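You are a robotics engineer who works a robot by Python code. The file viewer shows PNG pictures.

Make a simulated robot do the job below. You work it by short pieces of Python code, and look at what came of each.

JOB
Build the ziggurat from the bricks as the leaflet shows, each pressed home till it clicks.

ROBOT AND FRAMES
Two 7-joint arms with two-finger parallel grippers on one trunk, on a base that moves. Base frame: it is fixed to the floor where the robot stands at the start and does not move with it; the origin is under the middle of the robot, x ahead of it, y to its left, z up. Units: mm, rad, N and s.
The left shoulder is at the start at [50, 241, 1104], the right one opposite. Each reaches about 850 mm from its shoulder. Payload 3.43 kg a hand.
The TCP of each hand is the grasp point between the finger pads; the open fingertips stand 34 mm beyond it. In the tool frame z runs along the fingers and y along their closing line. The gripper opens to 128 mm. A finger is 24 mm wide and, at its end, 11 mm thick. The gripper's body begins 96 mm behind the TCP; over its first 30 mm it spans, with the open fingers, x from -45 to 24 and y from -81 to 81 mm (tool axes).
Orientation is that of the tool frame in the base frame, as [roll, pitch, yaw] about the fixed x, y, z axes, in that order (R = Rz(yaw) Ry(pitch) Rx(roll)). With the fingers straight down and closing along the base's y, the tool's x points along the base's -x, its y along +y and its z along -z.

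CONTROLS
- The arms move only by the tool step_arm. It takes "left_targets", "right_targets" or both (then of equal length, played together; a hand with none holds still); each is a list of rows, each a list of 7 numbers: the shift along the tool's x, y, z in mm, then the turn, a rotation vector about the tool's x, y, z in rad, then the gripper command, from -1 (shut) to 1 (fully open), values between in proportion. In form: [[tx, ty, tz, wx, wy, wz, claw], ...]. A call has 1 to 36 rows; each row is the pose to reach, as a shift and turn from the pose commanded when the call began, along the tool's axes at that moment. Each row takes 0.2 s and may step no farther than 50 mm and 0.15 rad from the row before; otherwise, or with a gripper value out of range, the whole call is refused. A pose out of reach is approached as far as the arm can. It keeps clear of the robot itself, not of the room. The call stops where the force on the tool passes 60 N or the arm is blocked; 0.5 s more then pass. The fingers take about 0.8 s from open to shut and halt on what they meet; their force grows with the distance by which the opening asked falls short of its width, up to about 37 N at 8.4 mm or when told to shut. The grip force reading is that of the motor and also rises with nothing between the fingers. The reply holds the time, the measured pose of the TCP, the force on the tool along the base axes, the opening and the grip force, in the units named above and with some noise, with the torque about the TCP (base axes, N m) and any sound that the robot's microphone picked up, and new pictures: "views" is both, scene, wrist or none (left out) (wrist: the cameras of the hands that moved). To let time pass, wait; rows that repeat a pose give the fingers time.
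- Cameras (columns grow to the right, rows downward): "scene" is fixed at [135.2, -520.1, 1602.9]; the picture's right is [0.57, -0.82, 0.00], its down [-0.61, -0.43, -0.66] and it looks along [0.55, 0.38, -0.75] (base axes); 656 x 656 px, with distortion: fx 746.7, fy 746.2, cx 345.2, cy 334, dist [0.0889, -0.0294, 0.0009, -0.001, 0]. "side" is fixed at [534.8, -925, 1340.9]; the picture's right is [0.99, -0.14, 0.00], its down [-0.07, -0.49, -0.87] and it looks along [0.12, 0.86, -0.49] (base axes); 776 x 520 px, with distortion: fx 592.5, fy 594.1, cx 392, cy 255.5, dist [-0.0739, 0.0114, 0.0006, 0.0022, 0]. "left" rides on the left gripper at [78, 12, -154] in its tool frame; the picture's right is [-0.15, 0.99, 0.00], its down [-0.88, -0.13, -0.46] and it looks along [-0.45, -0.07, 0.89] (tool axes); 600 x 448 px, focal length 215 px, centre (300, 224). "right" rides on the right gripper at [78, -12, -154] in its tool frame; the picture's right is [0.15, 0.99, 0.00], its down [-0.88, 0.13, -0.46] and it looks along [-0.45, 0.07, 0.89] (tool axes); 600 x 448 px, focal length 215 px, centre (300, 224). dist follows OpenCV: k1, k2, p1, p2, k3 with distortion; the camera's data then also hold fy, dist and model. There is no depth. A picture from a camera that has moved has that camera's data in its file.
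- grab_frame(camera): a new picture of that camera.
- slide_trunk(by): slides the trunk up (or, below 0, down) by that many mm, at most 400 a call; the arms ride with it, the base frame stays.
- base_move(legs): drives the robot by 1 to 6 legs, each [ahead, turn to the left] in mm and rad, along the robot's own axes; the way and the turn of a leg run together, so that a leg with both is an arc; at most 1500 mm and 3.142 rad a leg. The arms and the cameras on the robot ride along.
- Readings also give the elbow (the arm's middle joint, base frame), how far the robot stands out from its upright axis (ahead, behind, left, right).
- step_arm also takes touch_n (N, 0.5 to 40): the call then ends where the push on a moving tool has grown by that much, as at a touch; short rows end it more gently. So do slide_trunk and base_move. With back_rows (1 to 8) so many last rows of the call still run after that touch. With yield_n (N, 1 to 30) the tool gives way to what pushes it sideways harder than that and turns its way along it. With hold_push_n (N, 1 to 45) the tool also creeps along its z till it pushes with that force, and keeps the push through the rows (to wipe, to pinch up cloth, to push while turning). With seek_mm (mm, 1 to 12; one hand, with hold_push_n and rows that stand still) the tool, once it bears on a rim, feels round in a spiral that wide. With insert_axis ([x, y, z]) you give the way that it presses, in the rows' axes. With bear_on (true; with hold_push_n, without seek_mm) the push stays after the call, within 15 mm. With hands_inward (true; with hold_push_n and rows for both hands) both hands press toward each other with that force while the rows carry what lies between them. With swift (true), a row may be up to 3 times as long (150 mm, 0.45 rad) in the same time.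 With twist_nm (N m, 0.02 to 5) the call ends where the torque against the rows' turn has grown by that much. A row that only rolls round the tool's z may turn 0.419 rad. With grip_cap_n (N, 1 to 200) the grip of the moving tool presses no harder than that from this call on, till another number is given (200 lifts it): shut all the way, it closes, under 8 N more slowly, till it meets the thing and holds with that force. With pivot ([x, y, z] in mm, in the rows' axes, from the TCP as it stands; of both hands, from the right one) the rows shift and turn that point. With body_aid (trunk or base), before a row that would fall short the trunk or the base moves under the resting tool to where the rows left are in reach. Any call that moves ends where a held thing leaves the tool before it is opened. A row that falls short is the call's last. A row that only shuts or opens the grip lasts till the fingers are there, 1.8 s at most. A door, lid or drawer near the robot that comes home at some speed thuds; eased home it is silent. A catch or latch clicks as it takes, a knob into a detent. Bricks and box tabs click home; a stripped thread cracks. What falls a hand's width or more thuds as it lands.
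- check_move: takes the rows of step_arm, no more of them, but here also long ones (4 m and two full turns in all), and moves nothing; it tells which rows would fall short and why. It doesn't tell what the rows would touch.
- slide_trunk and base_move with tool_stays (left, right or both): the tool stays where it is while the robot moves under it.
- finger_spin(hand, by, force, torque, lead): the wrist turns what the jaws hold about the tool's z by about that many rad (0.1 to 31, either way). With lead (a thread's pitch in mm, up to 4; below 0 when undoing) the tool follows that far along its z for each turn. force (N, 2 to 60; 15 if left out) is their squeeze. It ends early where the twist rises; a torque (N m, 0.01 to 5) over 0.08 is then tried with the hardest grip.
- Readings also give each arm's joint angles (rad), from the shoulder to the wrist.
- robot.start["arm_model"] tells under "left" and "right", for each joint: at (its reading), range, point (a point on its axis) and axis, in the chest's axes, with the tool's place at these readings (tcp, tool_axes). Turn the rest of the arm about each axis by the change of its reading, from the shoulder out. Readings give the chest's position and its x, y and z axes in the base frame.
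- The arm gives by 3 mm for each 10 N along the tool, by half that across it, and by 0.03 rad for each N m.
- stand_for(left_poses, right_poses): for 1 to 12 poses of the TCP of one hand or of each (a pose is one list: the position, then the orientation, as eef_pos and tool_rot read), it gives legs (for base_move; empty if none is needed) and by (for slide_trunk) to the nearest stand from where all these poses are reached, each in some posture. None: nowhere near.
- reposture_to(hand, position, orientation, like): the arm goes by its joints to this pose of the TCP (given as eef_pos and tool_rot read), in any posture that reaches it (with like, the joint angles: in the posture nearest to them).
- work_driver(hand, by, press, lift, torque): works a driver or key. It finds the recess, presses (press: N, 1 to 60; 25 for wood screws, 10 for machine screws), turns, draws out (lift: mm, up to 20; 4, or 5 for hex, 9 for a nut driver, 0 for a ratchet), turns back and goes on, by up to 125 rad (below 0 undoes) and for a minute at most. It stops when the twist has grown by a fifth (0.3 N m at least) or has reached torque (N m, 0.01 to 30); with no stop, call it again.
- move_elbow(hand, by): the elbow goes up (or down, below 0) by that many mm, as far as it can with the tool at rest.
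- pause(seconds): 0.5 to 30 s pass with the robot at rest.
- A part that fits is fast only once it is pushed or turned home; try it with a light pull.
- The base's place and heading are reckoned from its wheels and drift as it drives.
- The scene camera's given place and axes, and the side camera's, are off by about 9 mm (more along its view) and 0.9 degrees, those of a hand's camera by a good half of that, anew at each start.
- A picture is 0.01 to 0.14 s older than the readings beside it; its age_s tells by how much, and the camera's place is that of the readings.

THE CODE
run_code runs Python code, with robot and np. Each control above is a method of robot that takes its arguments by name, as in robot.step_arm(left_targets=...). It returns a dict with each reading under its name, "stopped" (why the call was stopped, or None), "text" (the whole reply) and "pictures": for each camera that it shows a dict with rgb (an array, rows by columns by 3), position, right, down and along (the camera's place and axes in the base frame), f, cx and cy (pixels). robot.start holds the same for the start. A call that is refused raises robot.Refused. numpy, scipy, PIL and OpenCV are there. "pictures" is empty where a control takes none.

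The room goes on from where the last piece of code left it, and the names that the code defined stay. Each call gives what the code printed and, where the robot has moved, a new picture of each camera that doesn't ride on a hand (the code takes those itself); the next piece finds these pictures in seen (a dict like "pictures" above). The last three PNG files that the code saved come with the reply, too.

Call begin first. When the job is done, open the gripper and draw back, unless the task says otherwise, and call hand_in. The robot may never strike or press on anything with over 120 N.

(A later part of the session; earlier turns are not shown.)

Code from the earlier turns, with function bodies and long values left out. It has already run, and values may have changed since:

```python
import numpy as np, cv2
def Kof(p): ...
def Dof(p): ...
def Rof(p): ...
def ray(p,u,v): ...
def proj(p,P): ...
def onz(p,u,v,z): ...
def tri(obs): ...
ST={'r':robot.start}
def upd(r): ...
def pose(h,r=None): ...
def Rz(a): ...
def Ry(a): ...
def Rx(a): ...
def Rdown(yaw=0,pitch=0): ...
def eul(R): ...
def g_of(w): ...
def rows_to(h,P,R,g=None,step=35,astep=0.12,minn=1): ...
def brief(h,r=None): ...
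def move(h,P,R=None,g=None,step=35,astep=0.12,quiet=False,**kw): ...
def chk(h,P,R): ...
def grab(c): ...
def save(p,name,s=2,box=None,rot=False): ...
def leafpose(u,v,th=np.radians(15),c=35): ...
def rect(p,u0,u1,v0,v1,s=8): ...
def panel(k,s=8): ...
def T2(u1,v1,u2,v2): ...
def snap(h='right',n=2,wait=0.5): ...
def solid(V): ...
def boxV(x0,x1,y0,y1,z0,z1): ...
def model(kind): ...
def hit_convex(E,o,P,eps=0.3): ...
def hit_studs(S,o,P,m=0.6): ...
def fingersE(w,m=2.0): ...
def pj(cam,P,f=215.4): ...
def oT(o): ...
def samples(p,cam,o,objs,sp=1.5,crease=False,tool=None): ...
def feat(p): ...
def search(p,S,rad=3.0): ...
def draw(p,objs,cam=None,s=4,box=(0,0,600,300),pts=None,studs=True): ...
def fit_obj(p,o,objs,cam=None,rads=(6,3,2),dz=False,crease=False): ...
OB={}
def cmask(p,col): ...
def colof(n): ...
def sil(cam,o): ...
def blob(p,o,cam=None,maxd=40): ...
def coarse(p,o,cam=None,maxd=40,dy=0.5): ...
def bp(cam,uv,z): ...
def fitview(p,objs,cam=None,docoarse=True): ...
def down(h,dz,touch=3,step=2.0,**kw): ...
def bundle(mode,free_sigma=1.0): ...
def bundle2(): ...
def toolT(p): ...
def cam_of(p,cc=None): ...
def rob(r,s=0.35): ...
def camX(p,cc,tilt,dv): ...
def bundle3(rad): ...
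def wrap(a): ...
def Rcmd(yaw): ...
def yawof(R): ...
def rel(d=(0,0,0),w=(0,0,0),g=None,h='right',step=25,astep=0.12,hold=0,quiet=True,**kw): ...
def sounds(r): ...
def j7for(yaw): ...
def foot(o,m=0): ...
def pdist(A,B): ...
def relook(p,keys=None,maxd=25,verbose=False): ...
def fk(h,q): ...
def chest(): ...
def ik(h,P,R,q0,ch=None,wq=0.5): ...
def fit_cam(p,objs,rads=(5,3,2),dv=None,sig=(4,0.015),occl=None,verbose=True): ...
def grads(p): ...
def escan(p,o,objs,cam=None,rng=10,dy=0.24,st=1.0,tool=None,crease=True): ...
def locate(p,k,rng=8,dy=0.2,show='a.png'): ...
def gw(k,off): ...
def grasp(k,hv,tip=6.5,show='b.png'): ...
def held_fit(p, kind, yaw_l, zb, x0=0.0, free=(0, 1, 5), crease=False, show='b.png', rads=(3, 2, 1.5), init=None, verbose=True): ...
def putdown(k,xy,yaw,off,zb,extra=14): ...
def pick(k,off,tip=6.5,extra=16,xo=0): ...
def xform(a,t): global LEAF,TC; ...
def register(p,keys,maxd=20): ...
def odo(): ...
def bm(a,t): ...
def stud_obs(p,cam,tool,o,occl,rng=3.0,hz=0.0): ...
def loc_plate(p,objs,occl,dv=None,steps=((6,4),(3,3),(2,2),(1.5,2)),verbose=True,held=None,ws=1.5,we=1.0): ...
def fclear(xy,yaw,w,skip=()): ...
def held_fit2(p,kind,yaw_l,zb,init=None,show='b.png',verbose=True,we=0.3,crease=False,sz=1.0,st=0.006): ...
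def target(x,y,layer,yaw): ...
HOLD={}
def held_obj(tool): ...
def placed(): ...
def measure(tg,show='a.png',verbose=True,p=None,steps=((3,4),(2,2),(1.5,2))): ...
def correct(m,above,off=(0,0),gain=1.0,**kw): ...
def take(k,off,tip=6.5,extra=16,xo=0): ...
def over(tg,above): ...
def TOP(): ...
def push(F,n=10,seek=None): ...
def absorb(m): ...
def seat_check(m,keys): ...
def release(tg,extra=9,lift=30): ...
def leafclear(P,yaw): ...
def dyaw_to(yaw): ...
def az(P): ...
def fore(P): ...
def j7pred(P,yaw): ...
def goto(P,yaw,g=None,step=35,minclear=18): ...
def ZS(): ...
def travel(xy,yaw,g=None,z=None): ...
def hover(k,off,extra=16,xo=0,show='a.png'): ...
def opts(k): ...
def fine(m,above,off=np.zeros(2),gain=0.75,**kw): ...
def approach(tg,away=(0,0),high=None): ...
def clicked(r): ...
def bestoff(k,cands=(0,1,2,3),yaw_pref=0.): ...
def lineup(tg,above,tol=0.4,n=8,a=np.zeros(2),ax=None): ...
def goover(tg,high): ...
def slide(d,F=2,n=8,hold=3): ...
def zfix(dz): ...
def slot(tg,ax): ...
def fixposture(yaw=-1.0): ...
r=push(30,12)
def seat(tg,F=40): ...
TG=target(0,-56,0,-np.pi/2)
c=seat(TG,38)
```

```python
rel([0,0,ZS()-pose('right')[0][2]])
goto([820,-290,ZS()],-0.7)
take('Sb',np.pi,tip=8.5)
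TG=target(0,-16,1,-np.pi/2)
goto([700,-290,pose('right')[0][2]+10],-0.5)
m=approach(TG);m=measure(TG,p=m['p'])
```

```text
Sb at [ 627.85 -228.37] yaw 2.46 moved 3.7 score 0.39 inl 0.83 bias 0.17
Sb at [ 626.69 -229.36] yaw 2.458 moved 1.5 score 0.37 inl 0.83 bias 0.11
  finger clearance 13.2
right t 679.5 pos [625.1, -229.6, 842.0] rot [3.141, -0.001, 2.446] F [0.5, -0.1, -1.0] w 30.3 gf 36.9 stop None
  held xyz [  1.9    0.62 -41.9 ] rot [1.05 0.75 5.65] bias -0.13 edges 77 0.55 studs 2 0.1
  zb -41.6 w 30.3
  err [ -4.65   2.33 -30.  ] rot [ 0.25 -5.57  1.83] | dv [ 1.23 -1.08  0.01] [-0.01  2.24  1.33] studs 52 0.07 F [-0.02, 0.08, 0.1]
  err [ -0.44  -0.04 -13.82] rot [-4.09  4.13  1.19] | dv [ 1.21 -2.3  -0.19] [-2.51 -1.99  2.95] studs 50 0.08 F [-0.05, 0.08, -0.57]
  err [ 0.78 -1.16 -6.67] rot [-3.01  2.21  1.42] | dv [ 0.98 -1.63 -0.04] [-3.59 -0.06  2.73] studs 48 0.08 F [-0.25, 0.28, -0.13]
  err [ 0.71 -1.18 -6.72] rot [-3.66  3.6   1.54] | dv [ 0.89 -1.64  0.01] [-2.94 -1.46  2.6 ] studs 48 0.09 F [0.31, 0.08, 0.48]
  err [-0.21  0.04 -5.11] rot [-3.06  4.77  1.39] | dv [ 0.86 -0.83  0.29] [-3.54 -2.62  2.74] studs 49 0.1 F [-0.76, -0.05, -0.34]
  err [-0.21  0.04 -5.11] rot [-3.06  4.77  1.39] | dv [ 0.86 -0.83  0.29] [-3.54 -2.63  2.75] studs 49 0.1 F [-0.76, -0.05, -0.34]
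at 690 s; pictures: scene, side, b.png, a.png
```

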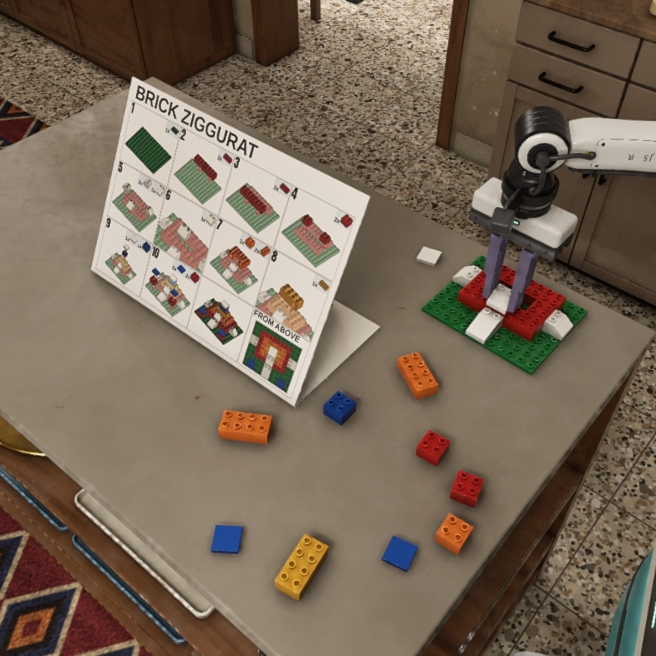

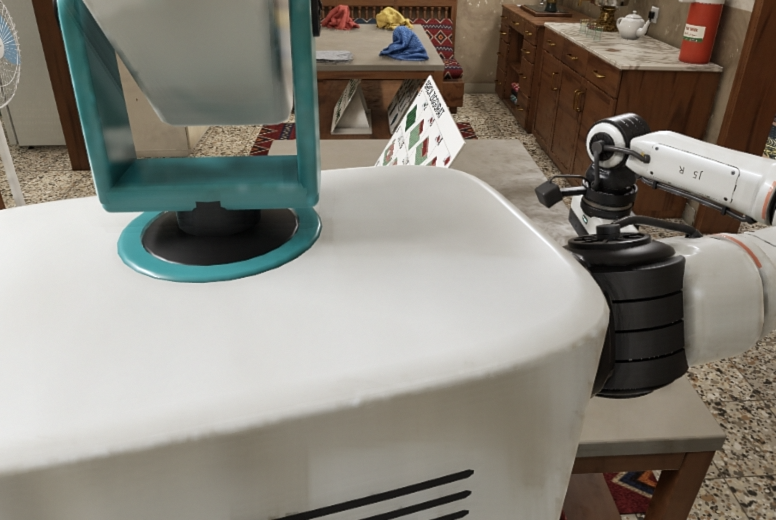

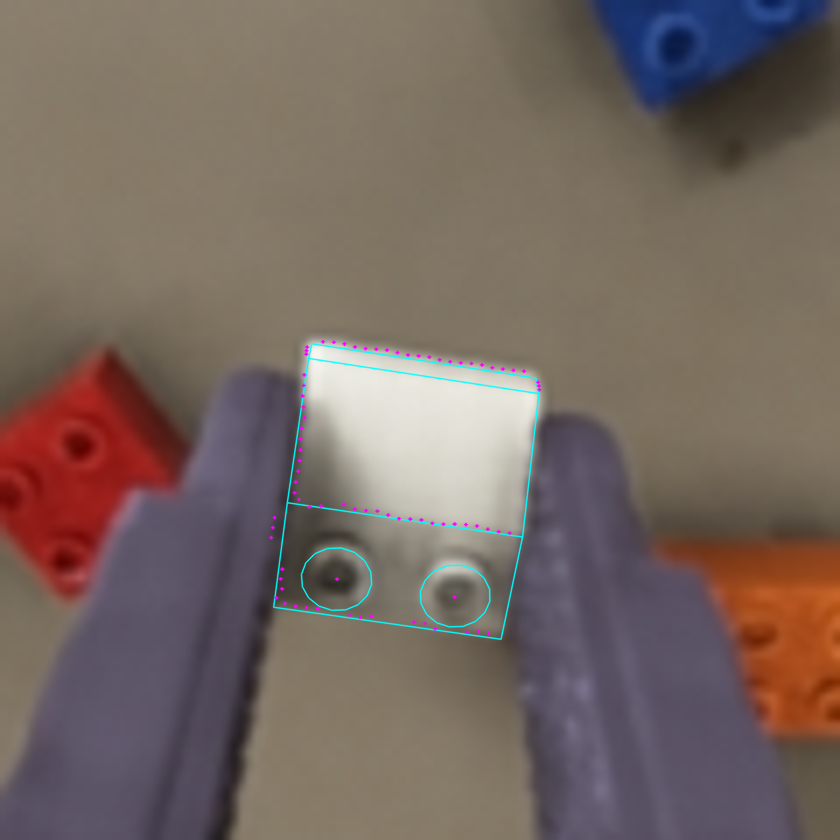

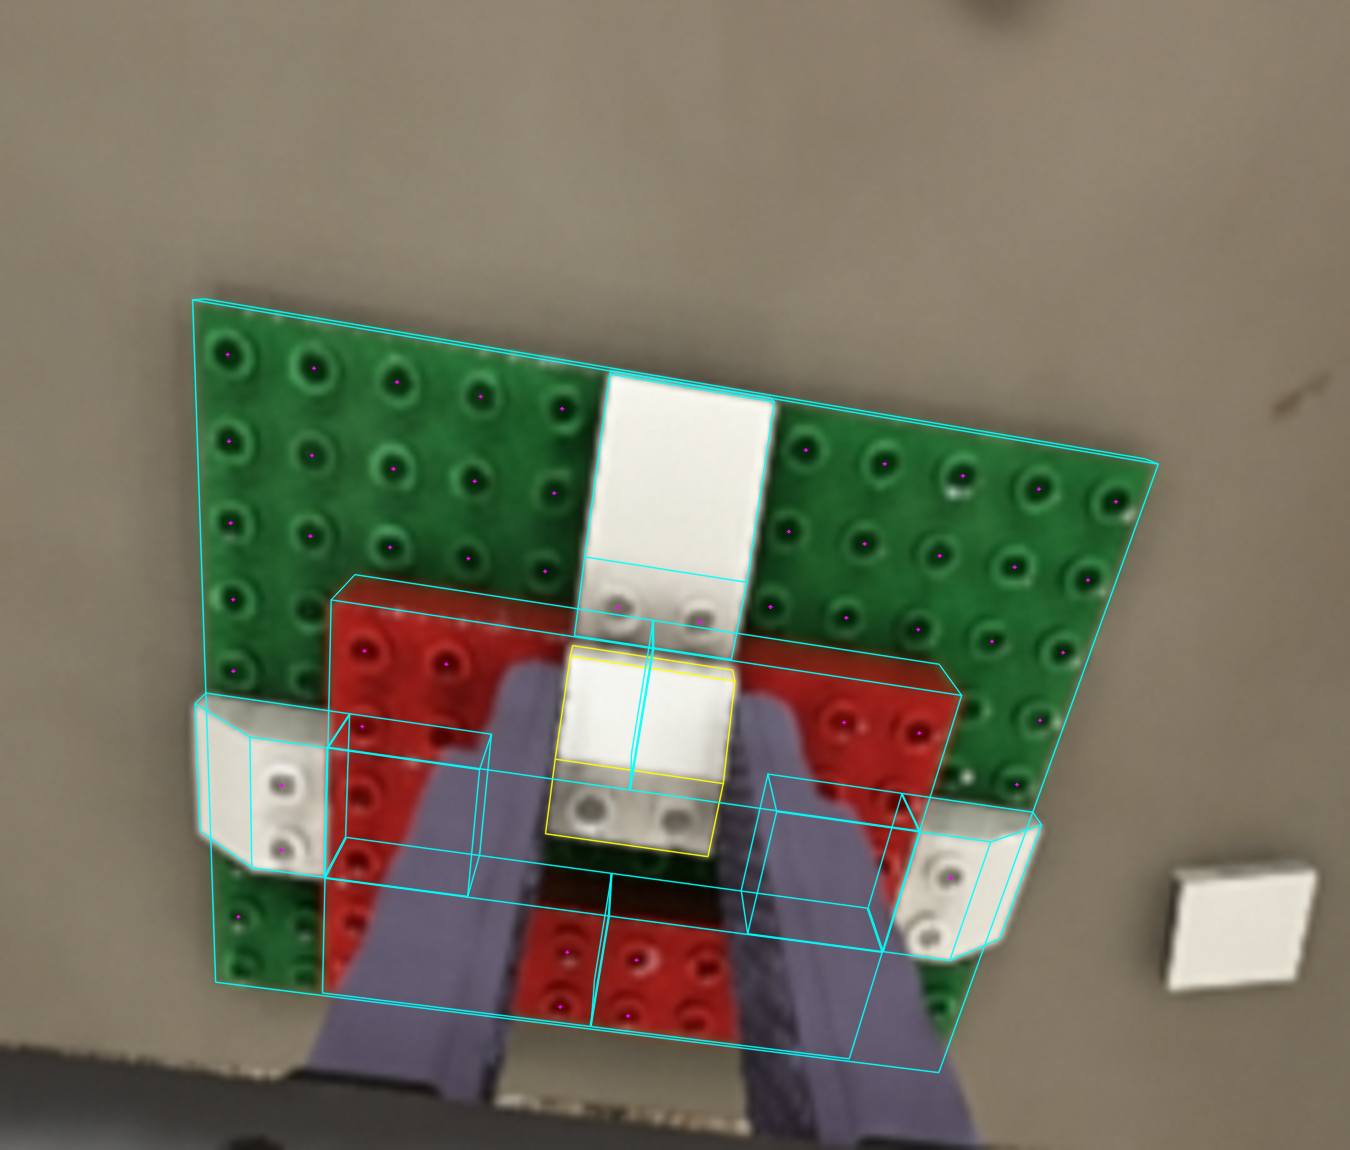

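```python
c=seat(TG,30);print('click',c)
if c: m=release(TG)
for k in('O2','O4a','O4b','Y4','B2'): opts(k)
```

```text
right t 691.5 pos [876.5, -246.7, 871.8] rot [3.136, 0.008, 3.074] F [-0.2, -0.2, 4.5] w 30.3 gf 37.7 stop None
  err [-0.26  0.06 -3.12] rot [-3.74  5.79  1.56] | dv [ 1.17 -0.58 -0.3 ] [-1.59  0.27  0.56] studs 48 0.1 F [0.64, -0.25, 4.32]
right t 694.6 pos [877.1, -245.3, 867.4] rot [3.133, 0.006, 3.071] F [1.8, -4.6, 31.2] w 30.3 gf 36.5 stop None
  >> heard: click
  err [-1.31 -0.09  1.39] rot [-6.38  7.87  3.44] | dv [ 1.52 -1.94 -0.42] [-2.08 -3.59  1.67] studs 47 0.09 F [1.32, -4.41, 30.39]
click True
right t 696.9 pos [874.0, -244.5, 866.5] rot [3.134, 0.006, 3.071] F [-0.8, 0.0, 2.3] w 30.3 gf 37.2 stop None
  seat Sb studs 2 shift [-0.06 -0.03] max 0.13 as height -0.13
  plate dv [ 1.03 -0.5  -0.75] [-1.18  0.79  0.88]
O2 off 0 yaw 1.6 fing 10.1 leaf 222.0 236.0 j7 -1.33 reach 288
O2 off 1 yaw -3.12 fing 24.2 leaf 201.0 216.0 j7 -2.9 reach 288
O2 off 2 yaw -1.55 fing 10.1 leaf 183.0 206.0 j7 1.81 reach 288
O2 off 3 yaw 0.02 fing 24.2 leaf 203.0 219.0 j7 0.24 reach 288
O4a off 0 yaw -1.07 fing 25.8 leaf 37.0 75.0 j7 0.37 reach 564
O4a off 1 yaw 0.5 fing 26.5 leaf 49.0 87.0 j7 -1.2 reach 564
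O4a off 2 yaw 2.07 fing 25.8 leaf 37.0 75.0 j7 -2.77 reach 564
O4a off 3 yaw -2.64 fing 26.5 leaf 49.0 87.0 j7 1.94 reach 564
O4b off 0 yaw 1.03 fing 61.1 leaf 36.0 40.0 j7 -1.62 reach 393
O4b off 1 yaw 2.6 fing 41.4 leaf 35.0 22.0 j7 3.09 reach 393
O4b off 2 yaw -2.11 fing 61.1 leaf 21.0 18.0 j7 1.52 reach 393
O4b off 3 yaw -0.54 fing 41.4 leaf 29.0 16.0 j7 -0.05 reach 393
Y4 off 0 yaw 0.14 fing 38.6 leaf 194.0 222.0 j7 -0.16 reach 466
Y4 off 1 yaw 1.71 fing 61.5 leaf 181.0 208.0 j7 -1.73 reach 466
Y4 off 2 yaw -3.01 fing 38.6 leaf 172.0 205.0 j7 2.98 reach 466
Y4 off 3 yaw -1.44 fing 61.5 leaf 181.0 208.0 j7 1.41 reach 466
B2 off 0 yaw -0.01 fing 8.6 leaf 0.0 22.0 j7 -0.48 reach 457
B2 off 1 yaw 1.56 fing 32.5 leaf 18.0 25.0 j7 -2.05 reach 457
B2 off 2 yaw 3.13 fing 8.6 leaf 0.0 9.0 j7 2.66 reach 457
B2 off 3 yaw -1.59 fing 32.5 leaf 12.0 21.0 j7 1.09 reach 457
at 700 s; pictures: scene, side, a.png
```

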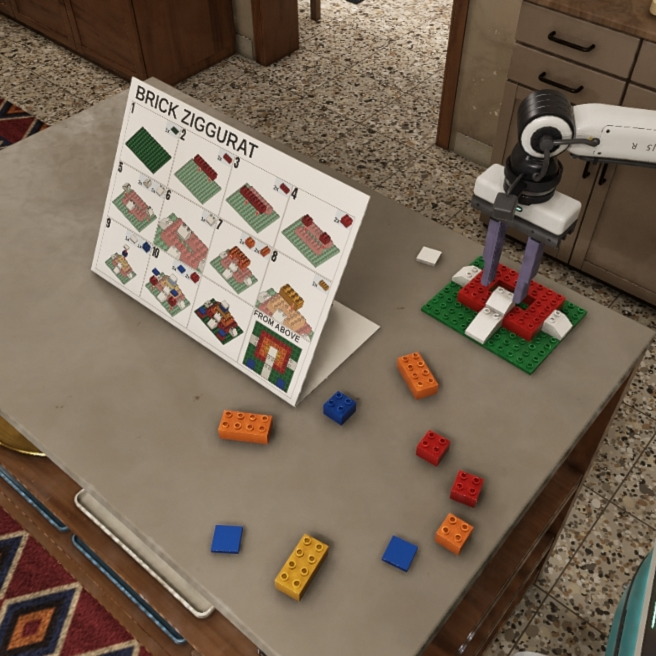

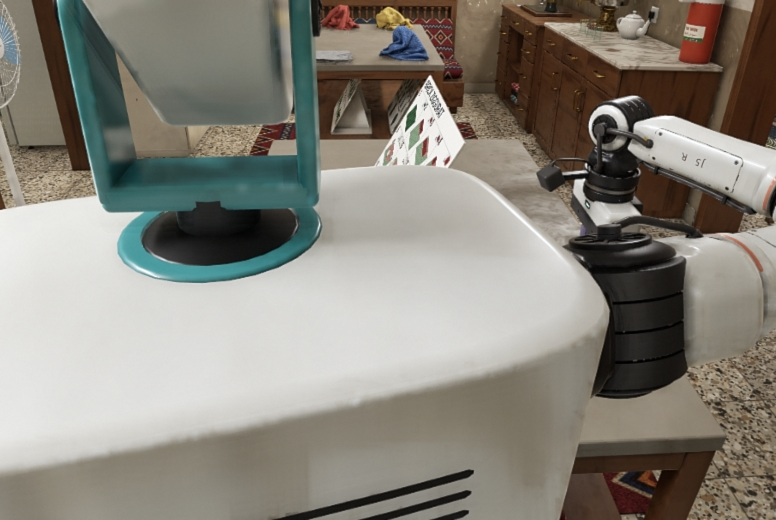

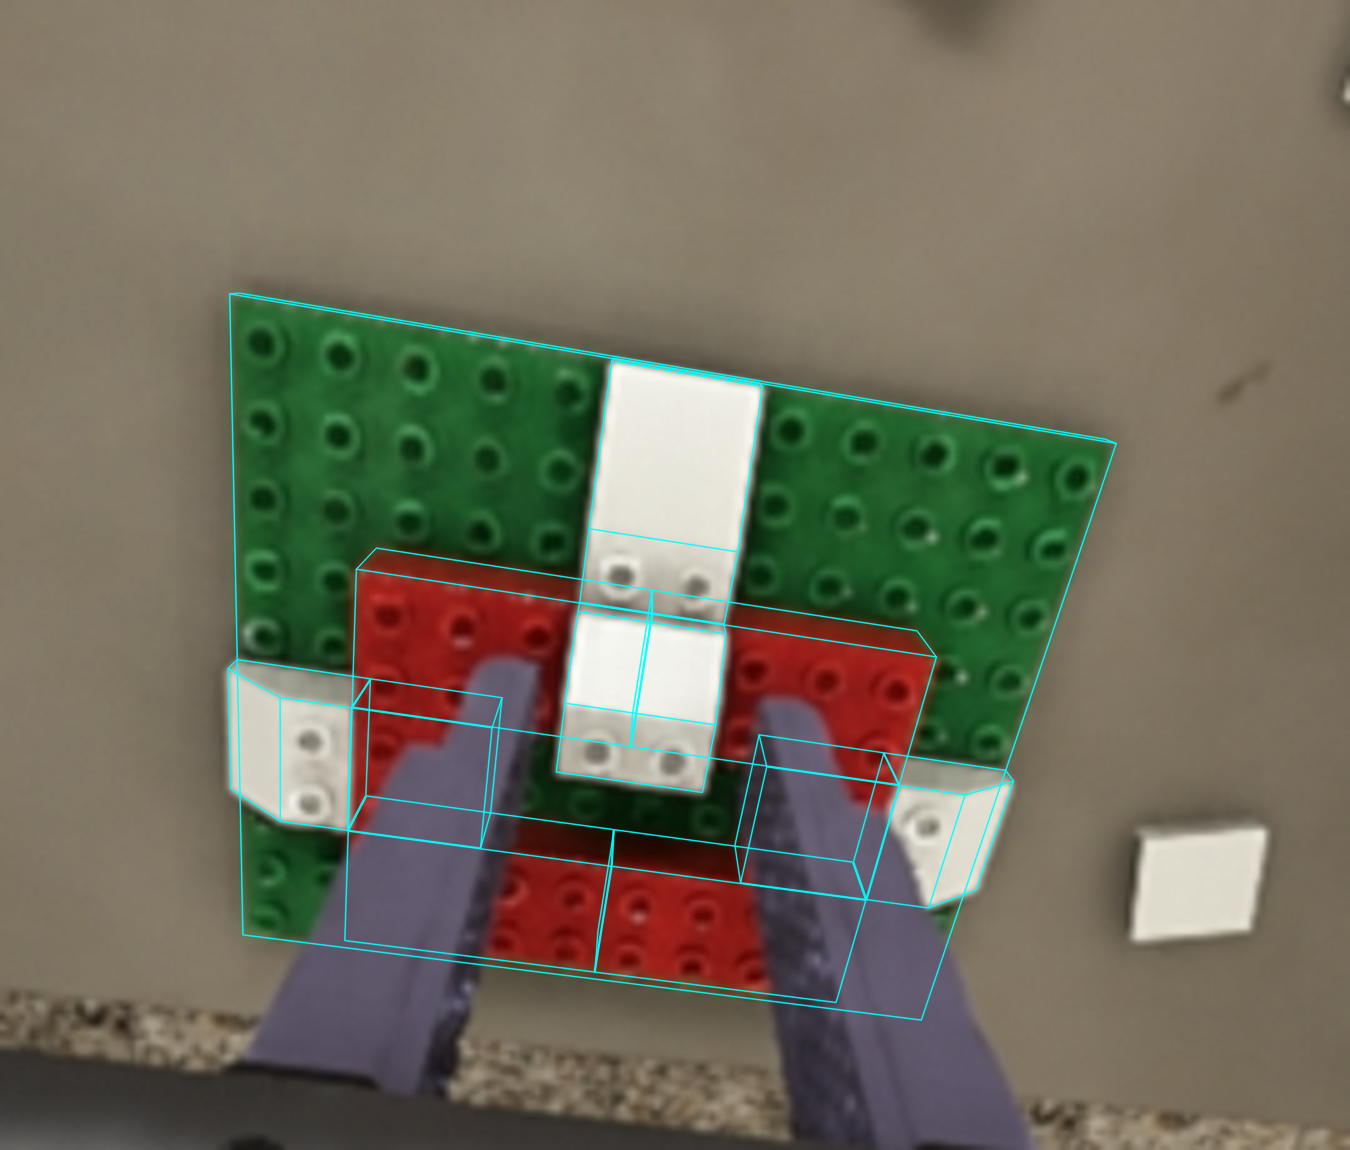

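```python
off=3*np.pi/2
take('O2',off,tip=8.5,xo=6)
TG=target(0,32,1,np.pi/2-off)
m=approach(TG,high=28);m=measure(TG,p=m['p'])
```

```text
O2 at [ 530.45 -375.19] yaw 1.611 moved 2.4 score 0.27 inl 0.98 bias 0.11
O2 at [ 529.83 -376.94] yaw 1.613 moved 1.9 score 0.27 inl 0.99 bias 0.02
O2 at [ 531.07 -376.  ] yaw 1.615 moved 1.6 score 0.27 inl 0.98 bias 0.03
  finger clearance 23.7
right t 709.4 pos [535.0, -375.7, 842.4] rot [3.136, 0.001, -3.115] F [-0.5, 0.4, -0.1] w 30.5 gf 36.7 stop None
  held xyz [ -4.79   0.54 -42.37] rot [-0.83 -1.39  6.7 ] bias -0.04 edges 86 0.23 studs 4 0.72
  zb -42.0 w 30.5
  err [  0.93   2.68 -44.18] rot [ 1.    6.87 -6.32] | dv [ 0.09 -0.44  0.18] [-1.54 -1.99 -1.45] studs 73 0.07 F [-0.28, -0.11, -0.25]
  err [  0.03  -0.46 -28.09] rot [1.15 6.7  2.69] | dv [ 0.08 -0.23  1.09] [-1.67 -1.81  0.54] studs 72 0.07 F [0.0, -0.05, -0.13]
  err [-3.17 -1.69 -7.73] rot [0.48 7.51 2.01] | dv [ 1.25  0.37 -0.07] [-1.01 -2.61  1.22] studs 72 0.07 F [-0.06, -0.49, 0.13]
  err [ 0.47 -0.41 -7.19] rot [5.99 0.26 3.17] | dv [ 1.22 -1.28  0.27] [-1.82 -2.7   1.06] studs 71 0.06 F [0.0, -0.61, -0.02]
  err [-0.15  0.5  -6.15] rot [4.87 0.16 3.28] | dv [ 2.25 -0.74 -0.58] [-0.69 -2.6   0.95] studs 70 0.07 F [0.09, -0.08, -0.17]
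  err [-0.15  0.5  -6.15] rot [4.86 0.16 3.28] | dv [ 2.25 -0.74 -0.58] [-0.69 -2.6   0.95] studs 70 0.07 F [0.09, -0.08, -0.17]
at 722 s; pictures: scene, side, b.png, a.png
```

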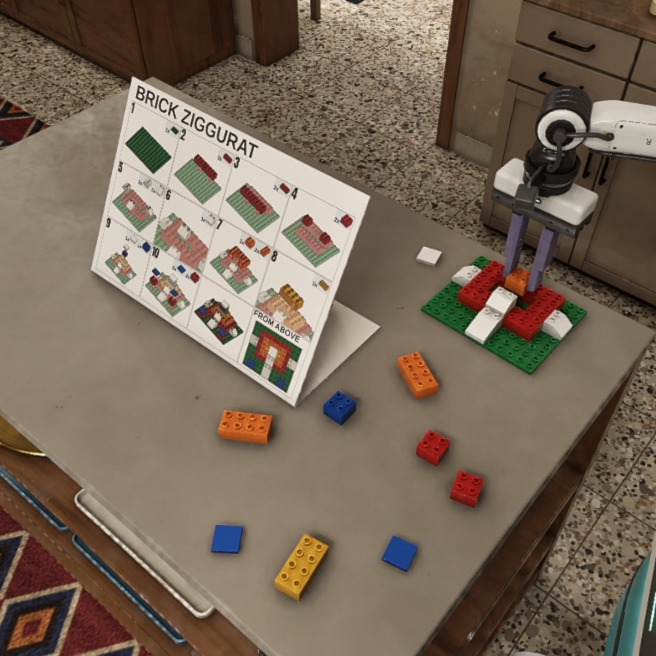

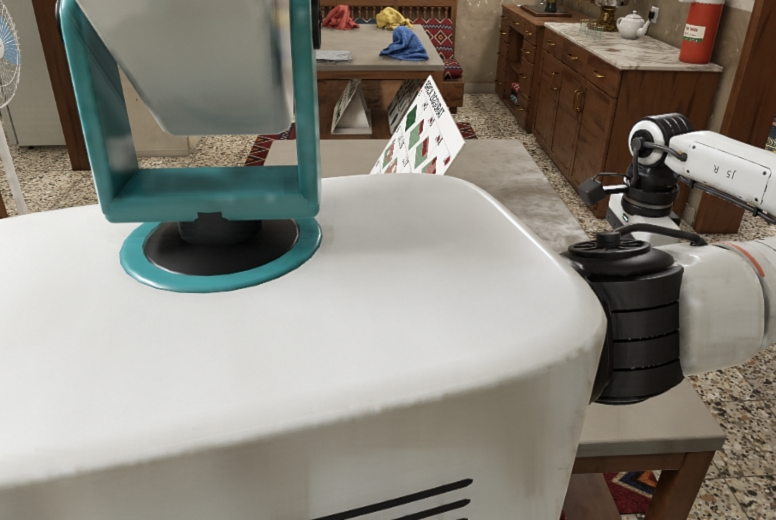

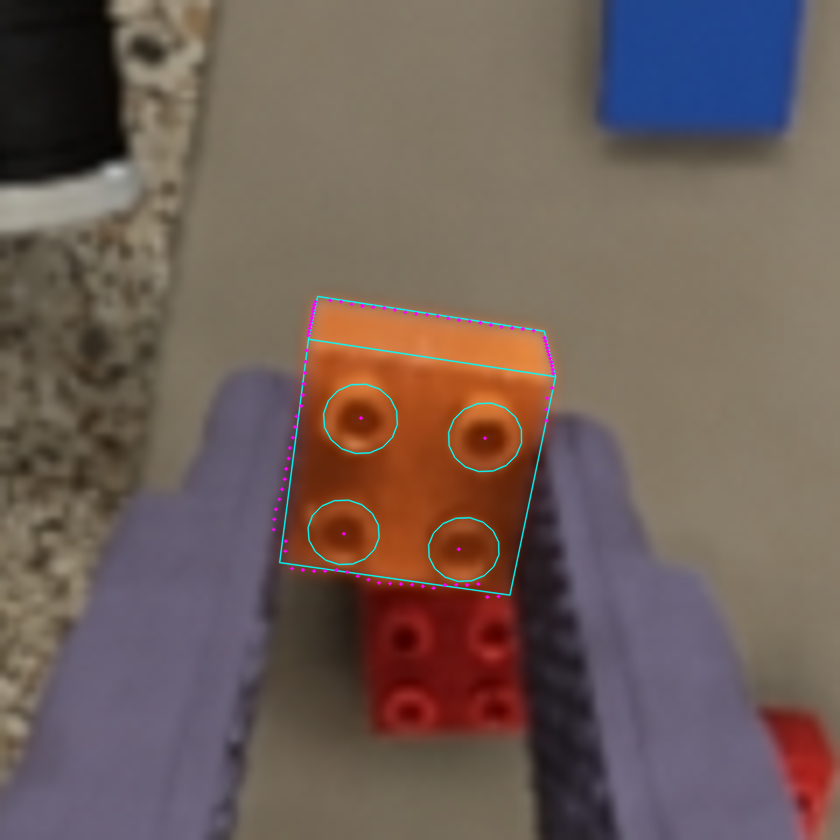

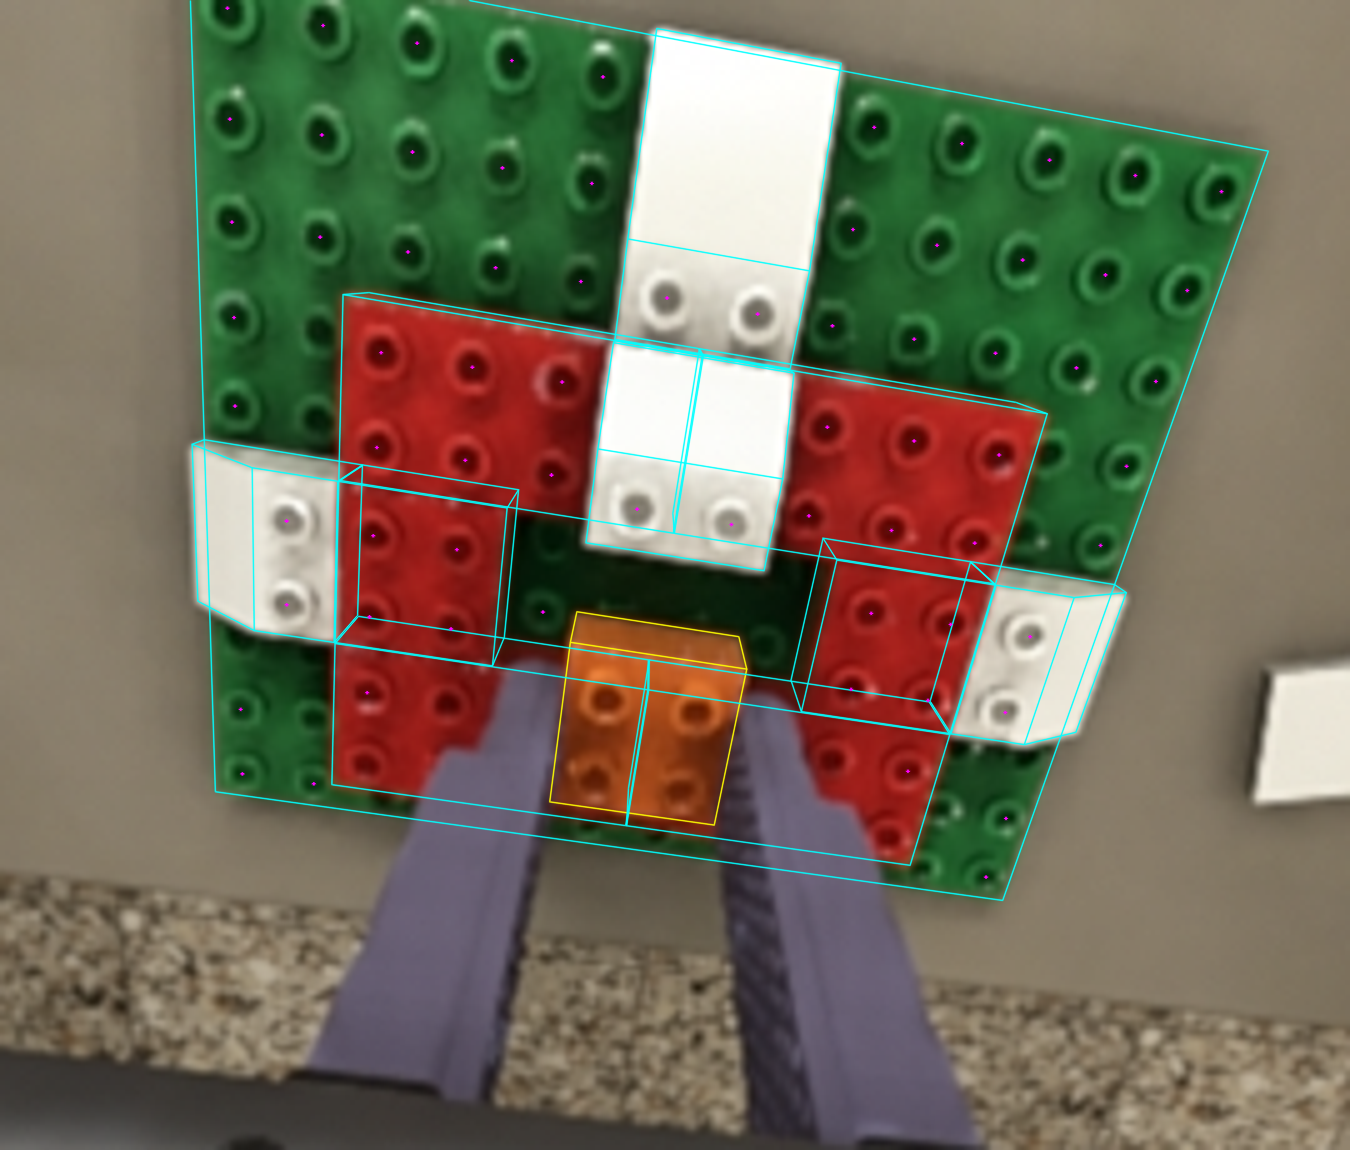

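```python
import inspect
c=seat(TG,24);print(c)
```

```text
right t 723.5 pos [930.3, -249.4, 870.4] rot [-3.141, 0.0, 3.07] F [-0.1, 0.2, 4.6] w 30.5 gf 37.4 stop None
  err [-0.17 -0.07 -1.81] rot [5.34 2.15 3.42] | dv [ 1.08 -0.26  0.29] [-3.02 -2.46  0.82] studs 70 0.07 F [0.52, -0.54, 4.52]
right t 726.6 pos [930.4, -250.0, 868.1] rot [3.139, 0.002, 3.068] F [0.4, -4.6, 23.7] w 30.5 gf 36.8 stop None
  >> heard: click
  err [-0.15 -0.07  0.86] rot [-2.47  5.97  5.2 ] | dv [ 0.8   0.   -0.07] [ 1.74 -4.07  1.03] studs 69 0.06 F [0.4, -3.66, 23.82]
True
at 727 s; pictures: scene, side, a.png
```

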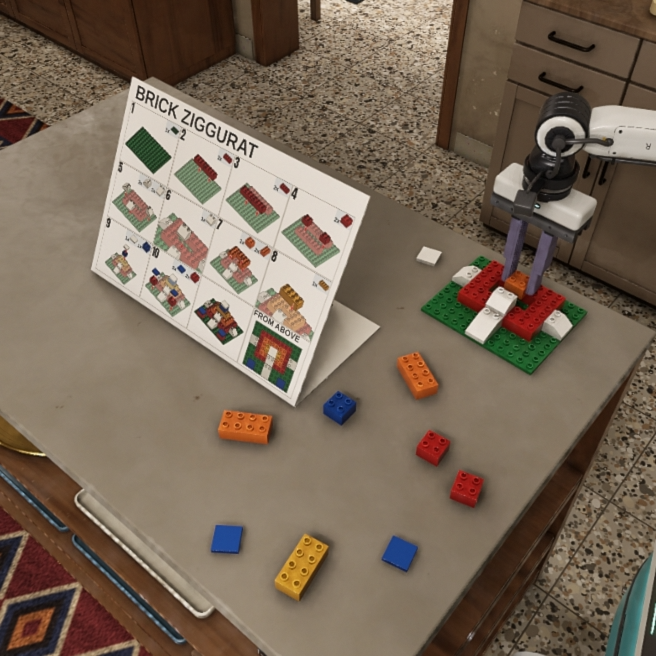

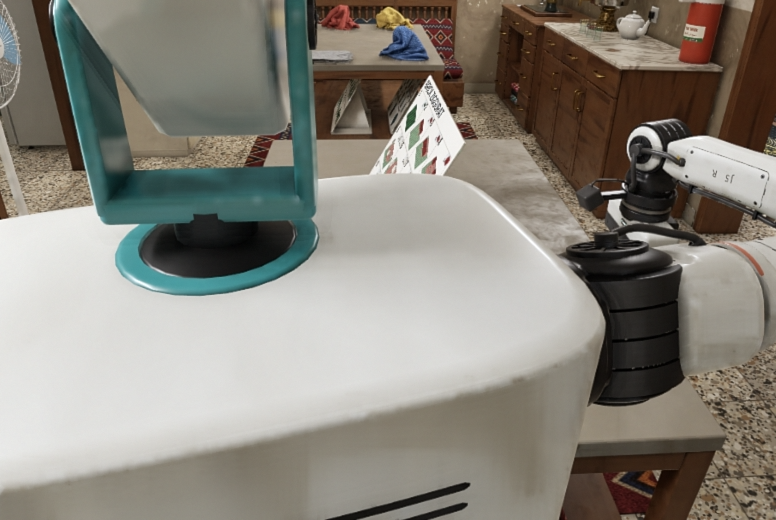

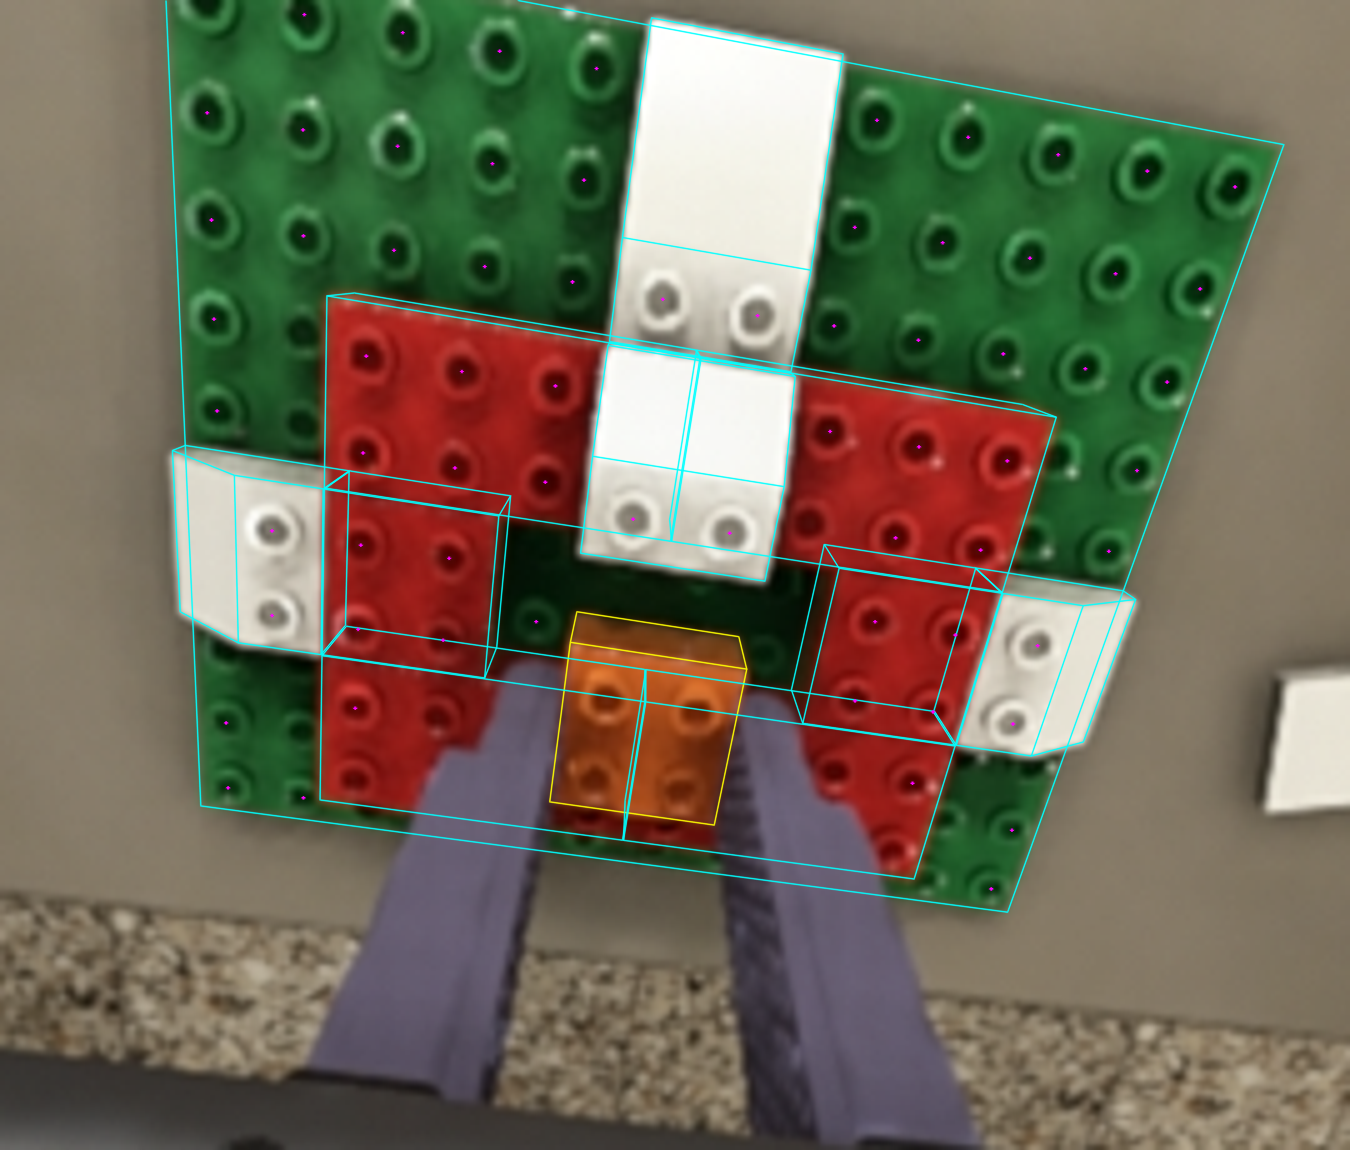

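```python
m=release(TG)
```

```text
right t 728.9 pos [930.6, -249.8, 868.3] rot [3.141, 0.0, 3.069] F [0.3, 0.3, 1.9] w 30.5 gf 36.9 stop None
  seat O2 studs 4 shift [-0.1   0.05] max 0.27 as height -0.27
  plate dv [ 1.92 -0.55  0.39] [-1.33 -1.38  2.1 ]
at 732 s; pictures: scene, side, a.png
```

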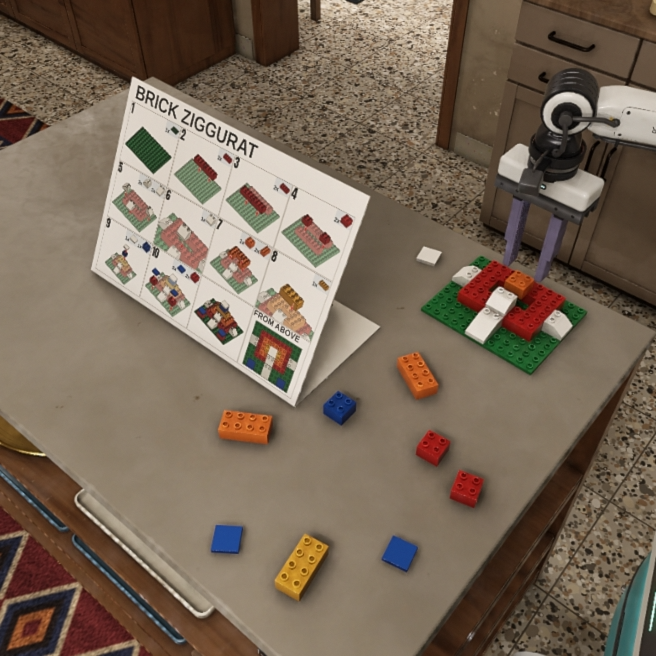

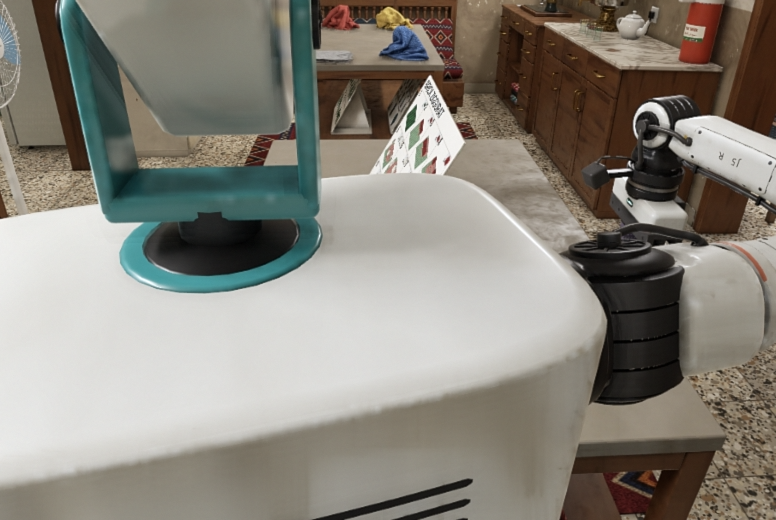

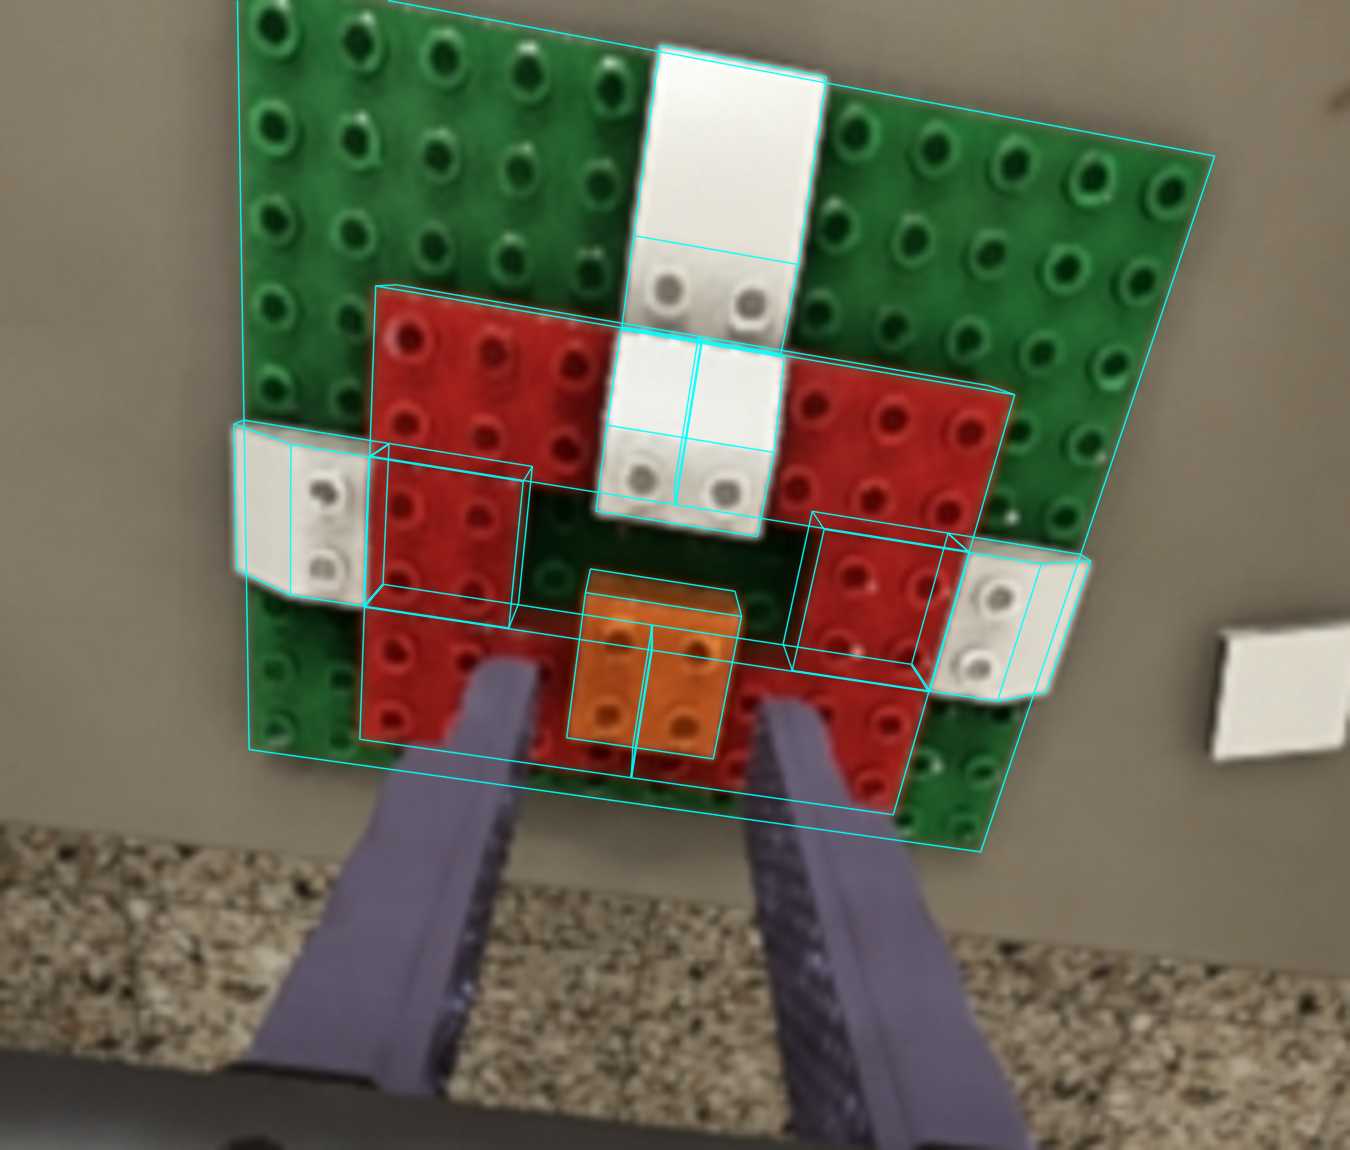

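```python
opts('O4a');opts('O4b');print(ZS());print(OB['O4a'],OB['O4b'])
import dis
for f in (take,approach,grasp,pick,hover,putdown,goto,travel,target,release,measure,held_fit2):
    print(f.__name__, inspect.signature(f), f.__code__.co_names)
```

```text
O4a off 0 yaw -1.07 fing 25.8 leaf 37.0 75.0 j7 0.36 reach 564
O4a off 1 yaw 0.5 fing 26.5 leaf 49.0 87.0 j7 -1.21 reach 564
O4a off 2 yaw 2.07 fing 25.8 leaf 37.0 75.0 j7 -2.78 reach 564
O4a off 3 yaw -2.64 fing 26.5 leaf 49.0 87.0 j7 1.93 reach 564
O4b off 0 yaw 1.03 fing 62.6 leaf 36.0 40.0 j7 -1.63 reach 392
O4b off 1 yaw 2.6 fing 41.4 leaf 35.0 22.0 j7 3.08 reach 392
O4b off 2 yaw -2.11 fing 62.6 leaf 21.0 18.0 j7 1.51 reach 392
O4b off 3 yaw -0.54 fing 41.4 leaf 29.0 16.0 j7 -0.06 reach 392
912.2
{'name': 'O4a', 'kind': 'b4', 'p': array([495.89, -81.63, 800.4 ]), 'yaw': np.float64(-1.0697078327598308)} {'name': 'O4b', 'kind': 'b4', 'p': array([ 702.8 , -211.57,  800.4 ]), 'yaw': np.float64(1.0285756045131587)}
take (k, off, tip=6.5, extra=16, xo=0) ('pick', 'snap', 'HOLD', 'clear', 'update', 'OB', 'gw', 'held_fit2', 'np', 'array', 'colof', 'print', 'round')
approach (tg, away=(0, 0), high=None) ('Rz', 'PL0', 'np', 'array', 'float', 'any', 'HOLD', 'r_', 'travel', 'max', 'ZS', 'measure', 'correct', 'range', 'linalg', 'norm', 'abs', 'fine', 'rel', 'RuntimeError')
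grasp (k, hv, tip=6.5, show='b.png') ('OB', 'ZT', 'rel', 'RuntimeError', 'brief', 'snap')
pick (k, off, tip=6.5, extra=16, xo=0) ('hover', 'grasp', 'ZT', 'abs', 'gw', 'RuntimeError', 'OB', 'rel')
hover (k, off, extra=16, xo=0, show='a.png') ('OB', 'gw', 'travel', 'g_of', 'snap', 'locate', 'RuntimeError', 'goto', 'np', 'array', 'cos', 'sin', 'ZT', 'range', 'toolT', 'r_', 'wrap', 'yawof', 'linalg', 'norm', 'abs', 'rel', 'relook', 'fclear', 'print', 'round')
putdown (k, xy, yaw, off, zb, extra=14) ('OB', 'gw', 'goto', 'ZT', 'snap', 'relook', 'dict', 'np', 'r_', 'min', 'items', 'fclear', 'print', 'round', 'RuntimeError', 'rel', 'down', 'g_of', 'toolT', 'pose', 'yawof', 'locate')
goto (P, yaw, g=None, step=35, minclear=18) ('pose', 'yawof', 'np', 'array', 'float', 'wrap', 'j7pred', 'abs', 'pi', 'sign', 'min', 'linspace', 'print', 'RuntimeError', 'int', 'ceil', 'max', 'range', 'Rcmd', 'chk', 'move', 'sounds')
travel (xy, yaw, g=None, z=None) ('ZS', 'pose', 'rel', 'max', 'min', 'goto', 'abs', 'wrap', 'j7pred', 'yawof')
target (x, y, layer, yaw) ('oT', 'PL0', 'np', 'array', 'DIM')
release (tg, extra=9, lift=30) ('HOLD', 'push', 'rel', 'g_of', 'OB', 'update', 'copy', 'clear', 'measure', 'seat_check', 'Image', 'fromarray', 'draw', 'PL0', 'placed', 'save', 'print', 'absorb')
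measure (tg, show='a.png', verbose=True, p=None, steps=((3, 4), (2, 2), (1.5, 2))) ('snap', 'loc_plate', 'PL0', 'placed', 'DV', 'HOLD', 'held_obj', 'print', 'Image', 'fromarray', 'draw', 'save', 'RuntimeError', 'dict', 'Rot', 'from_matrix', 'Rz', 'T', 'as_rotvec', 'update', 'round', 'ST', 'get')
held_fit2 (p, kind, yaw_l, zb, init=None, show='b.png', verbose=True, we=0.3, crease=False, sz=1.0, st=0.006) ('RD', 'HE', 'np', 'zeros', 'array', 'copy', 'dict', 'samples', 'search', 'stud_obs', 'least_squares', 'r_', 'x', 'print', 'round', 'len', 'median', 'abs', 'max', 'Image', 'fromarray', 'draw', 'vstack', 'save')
at 732 s; pictures: none, as the robot has not moved
```

```python
take('O4a',np.pi/2,tip=8.5);print(HOLD)
```

```text
O4a at [495.58 -84.55] yaw -1.064 moved 2.9 score 0.27 inl 0.99 bias -0.05
O4a at [496.88 -82.21] yaw -1.065 moved 2.7 score 0.27 inl 1.0 bias 0.04
  finger clearance 25.4
right t 741.8 pos [498.4, -81.9, 842.3] rot [3.139, -0.001, -2.652] F [0.2, -1.0, 0.9] w 62.4 gf 37.0 stop None
  held xyz [ -3.13   0.62 -40.83] rot [ 0.57 -2.69 12.05] bias -0.09 edges 123 0.11 studs 8 0.24
  zb -41.9 w 62.4
{'k': 'O4a', 'kind': 'b4', 'yl': -1.5707963267948966, 'off': 1.5707963267948966, 'zb': np.float64(-41.89999999999998), 'w': 64, 'x': array([ -3.13,   0.62, -40.83,   0.  ,  -0.  ,   0.01])}
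at 744 s; pictures: scene, side, a.png, b.png
```

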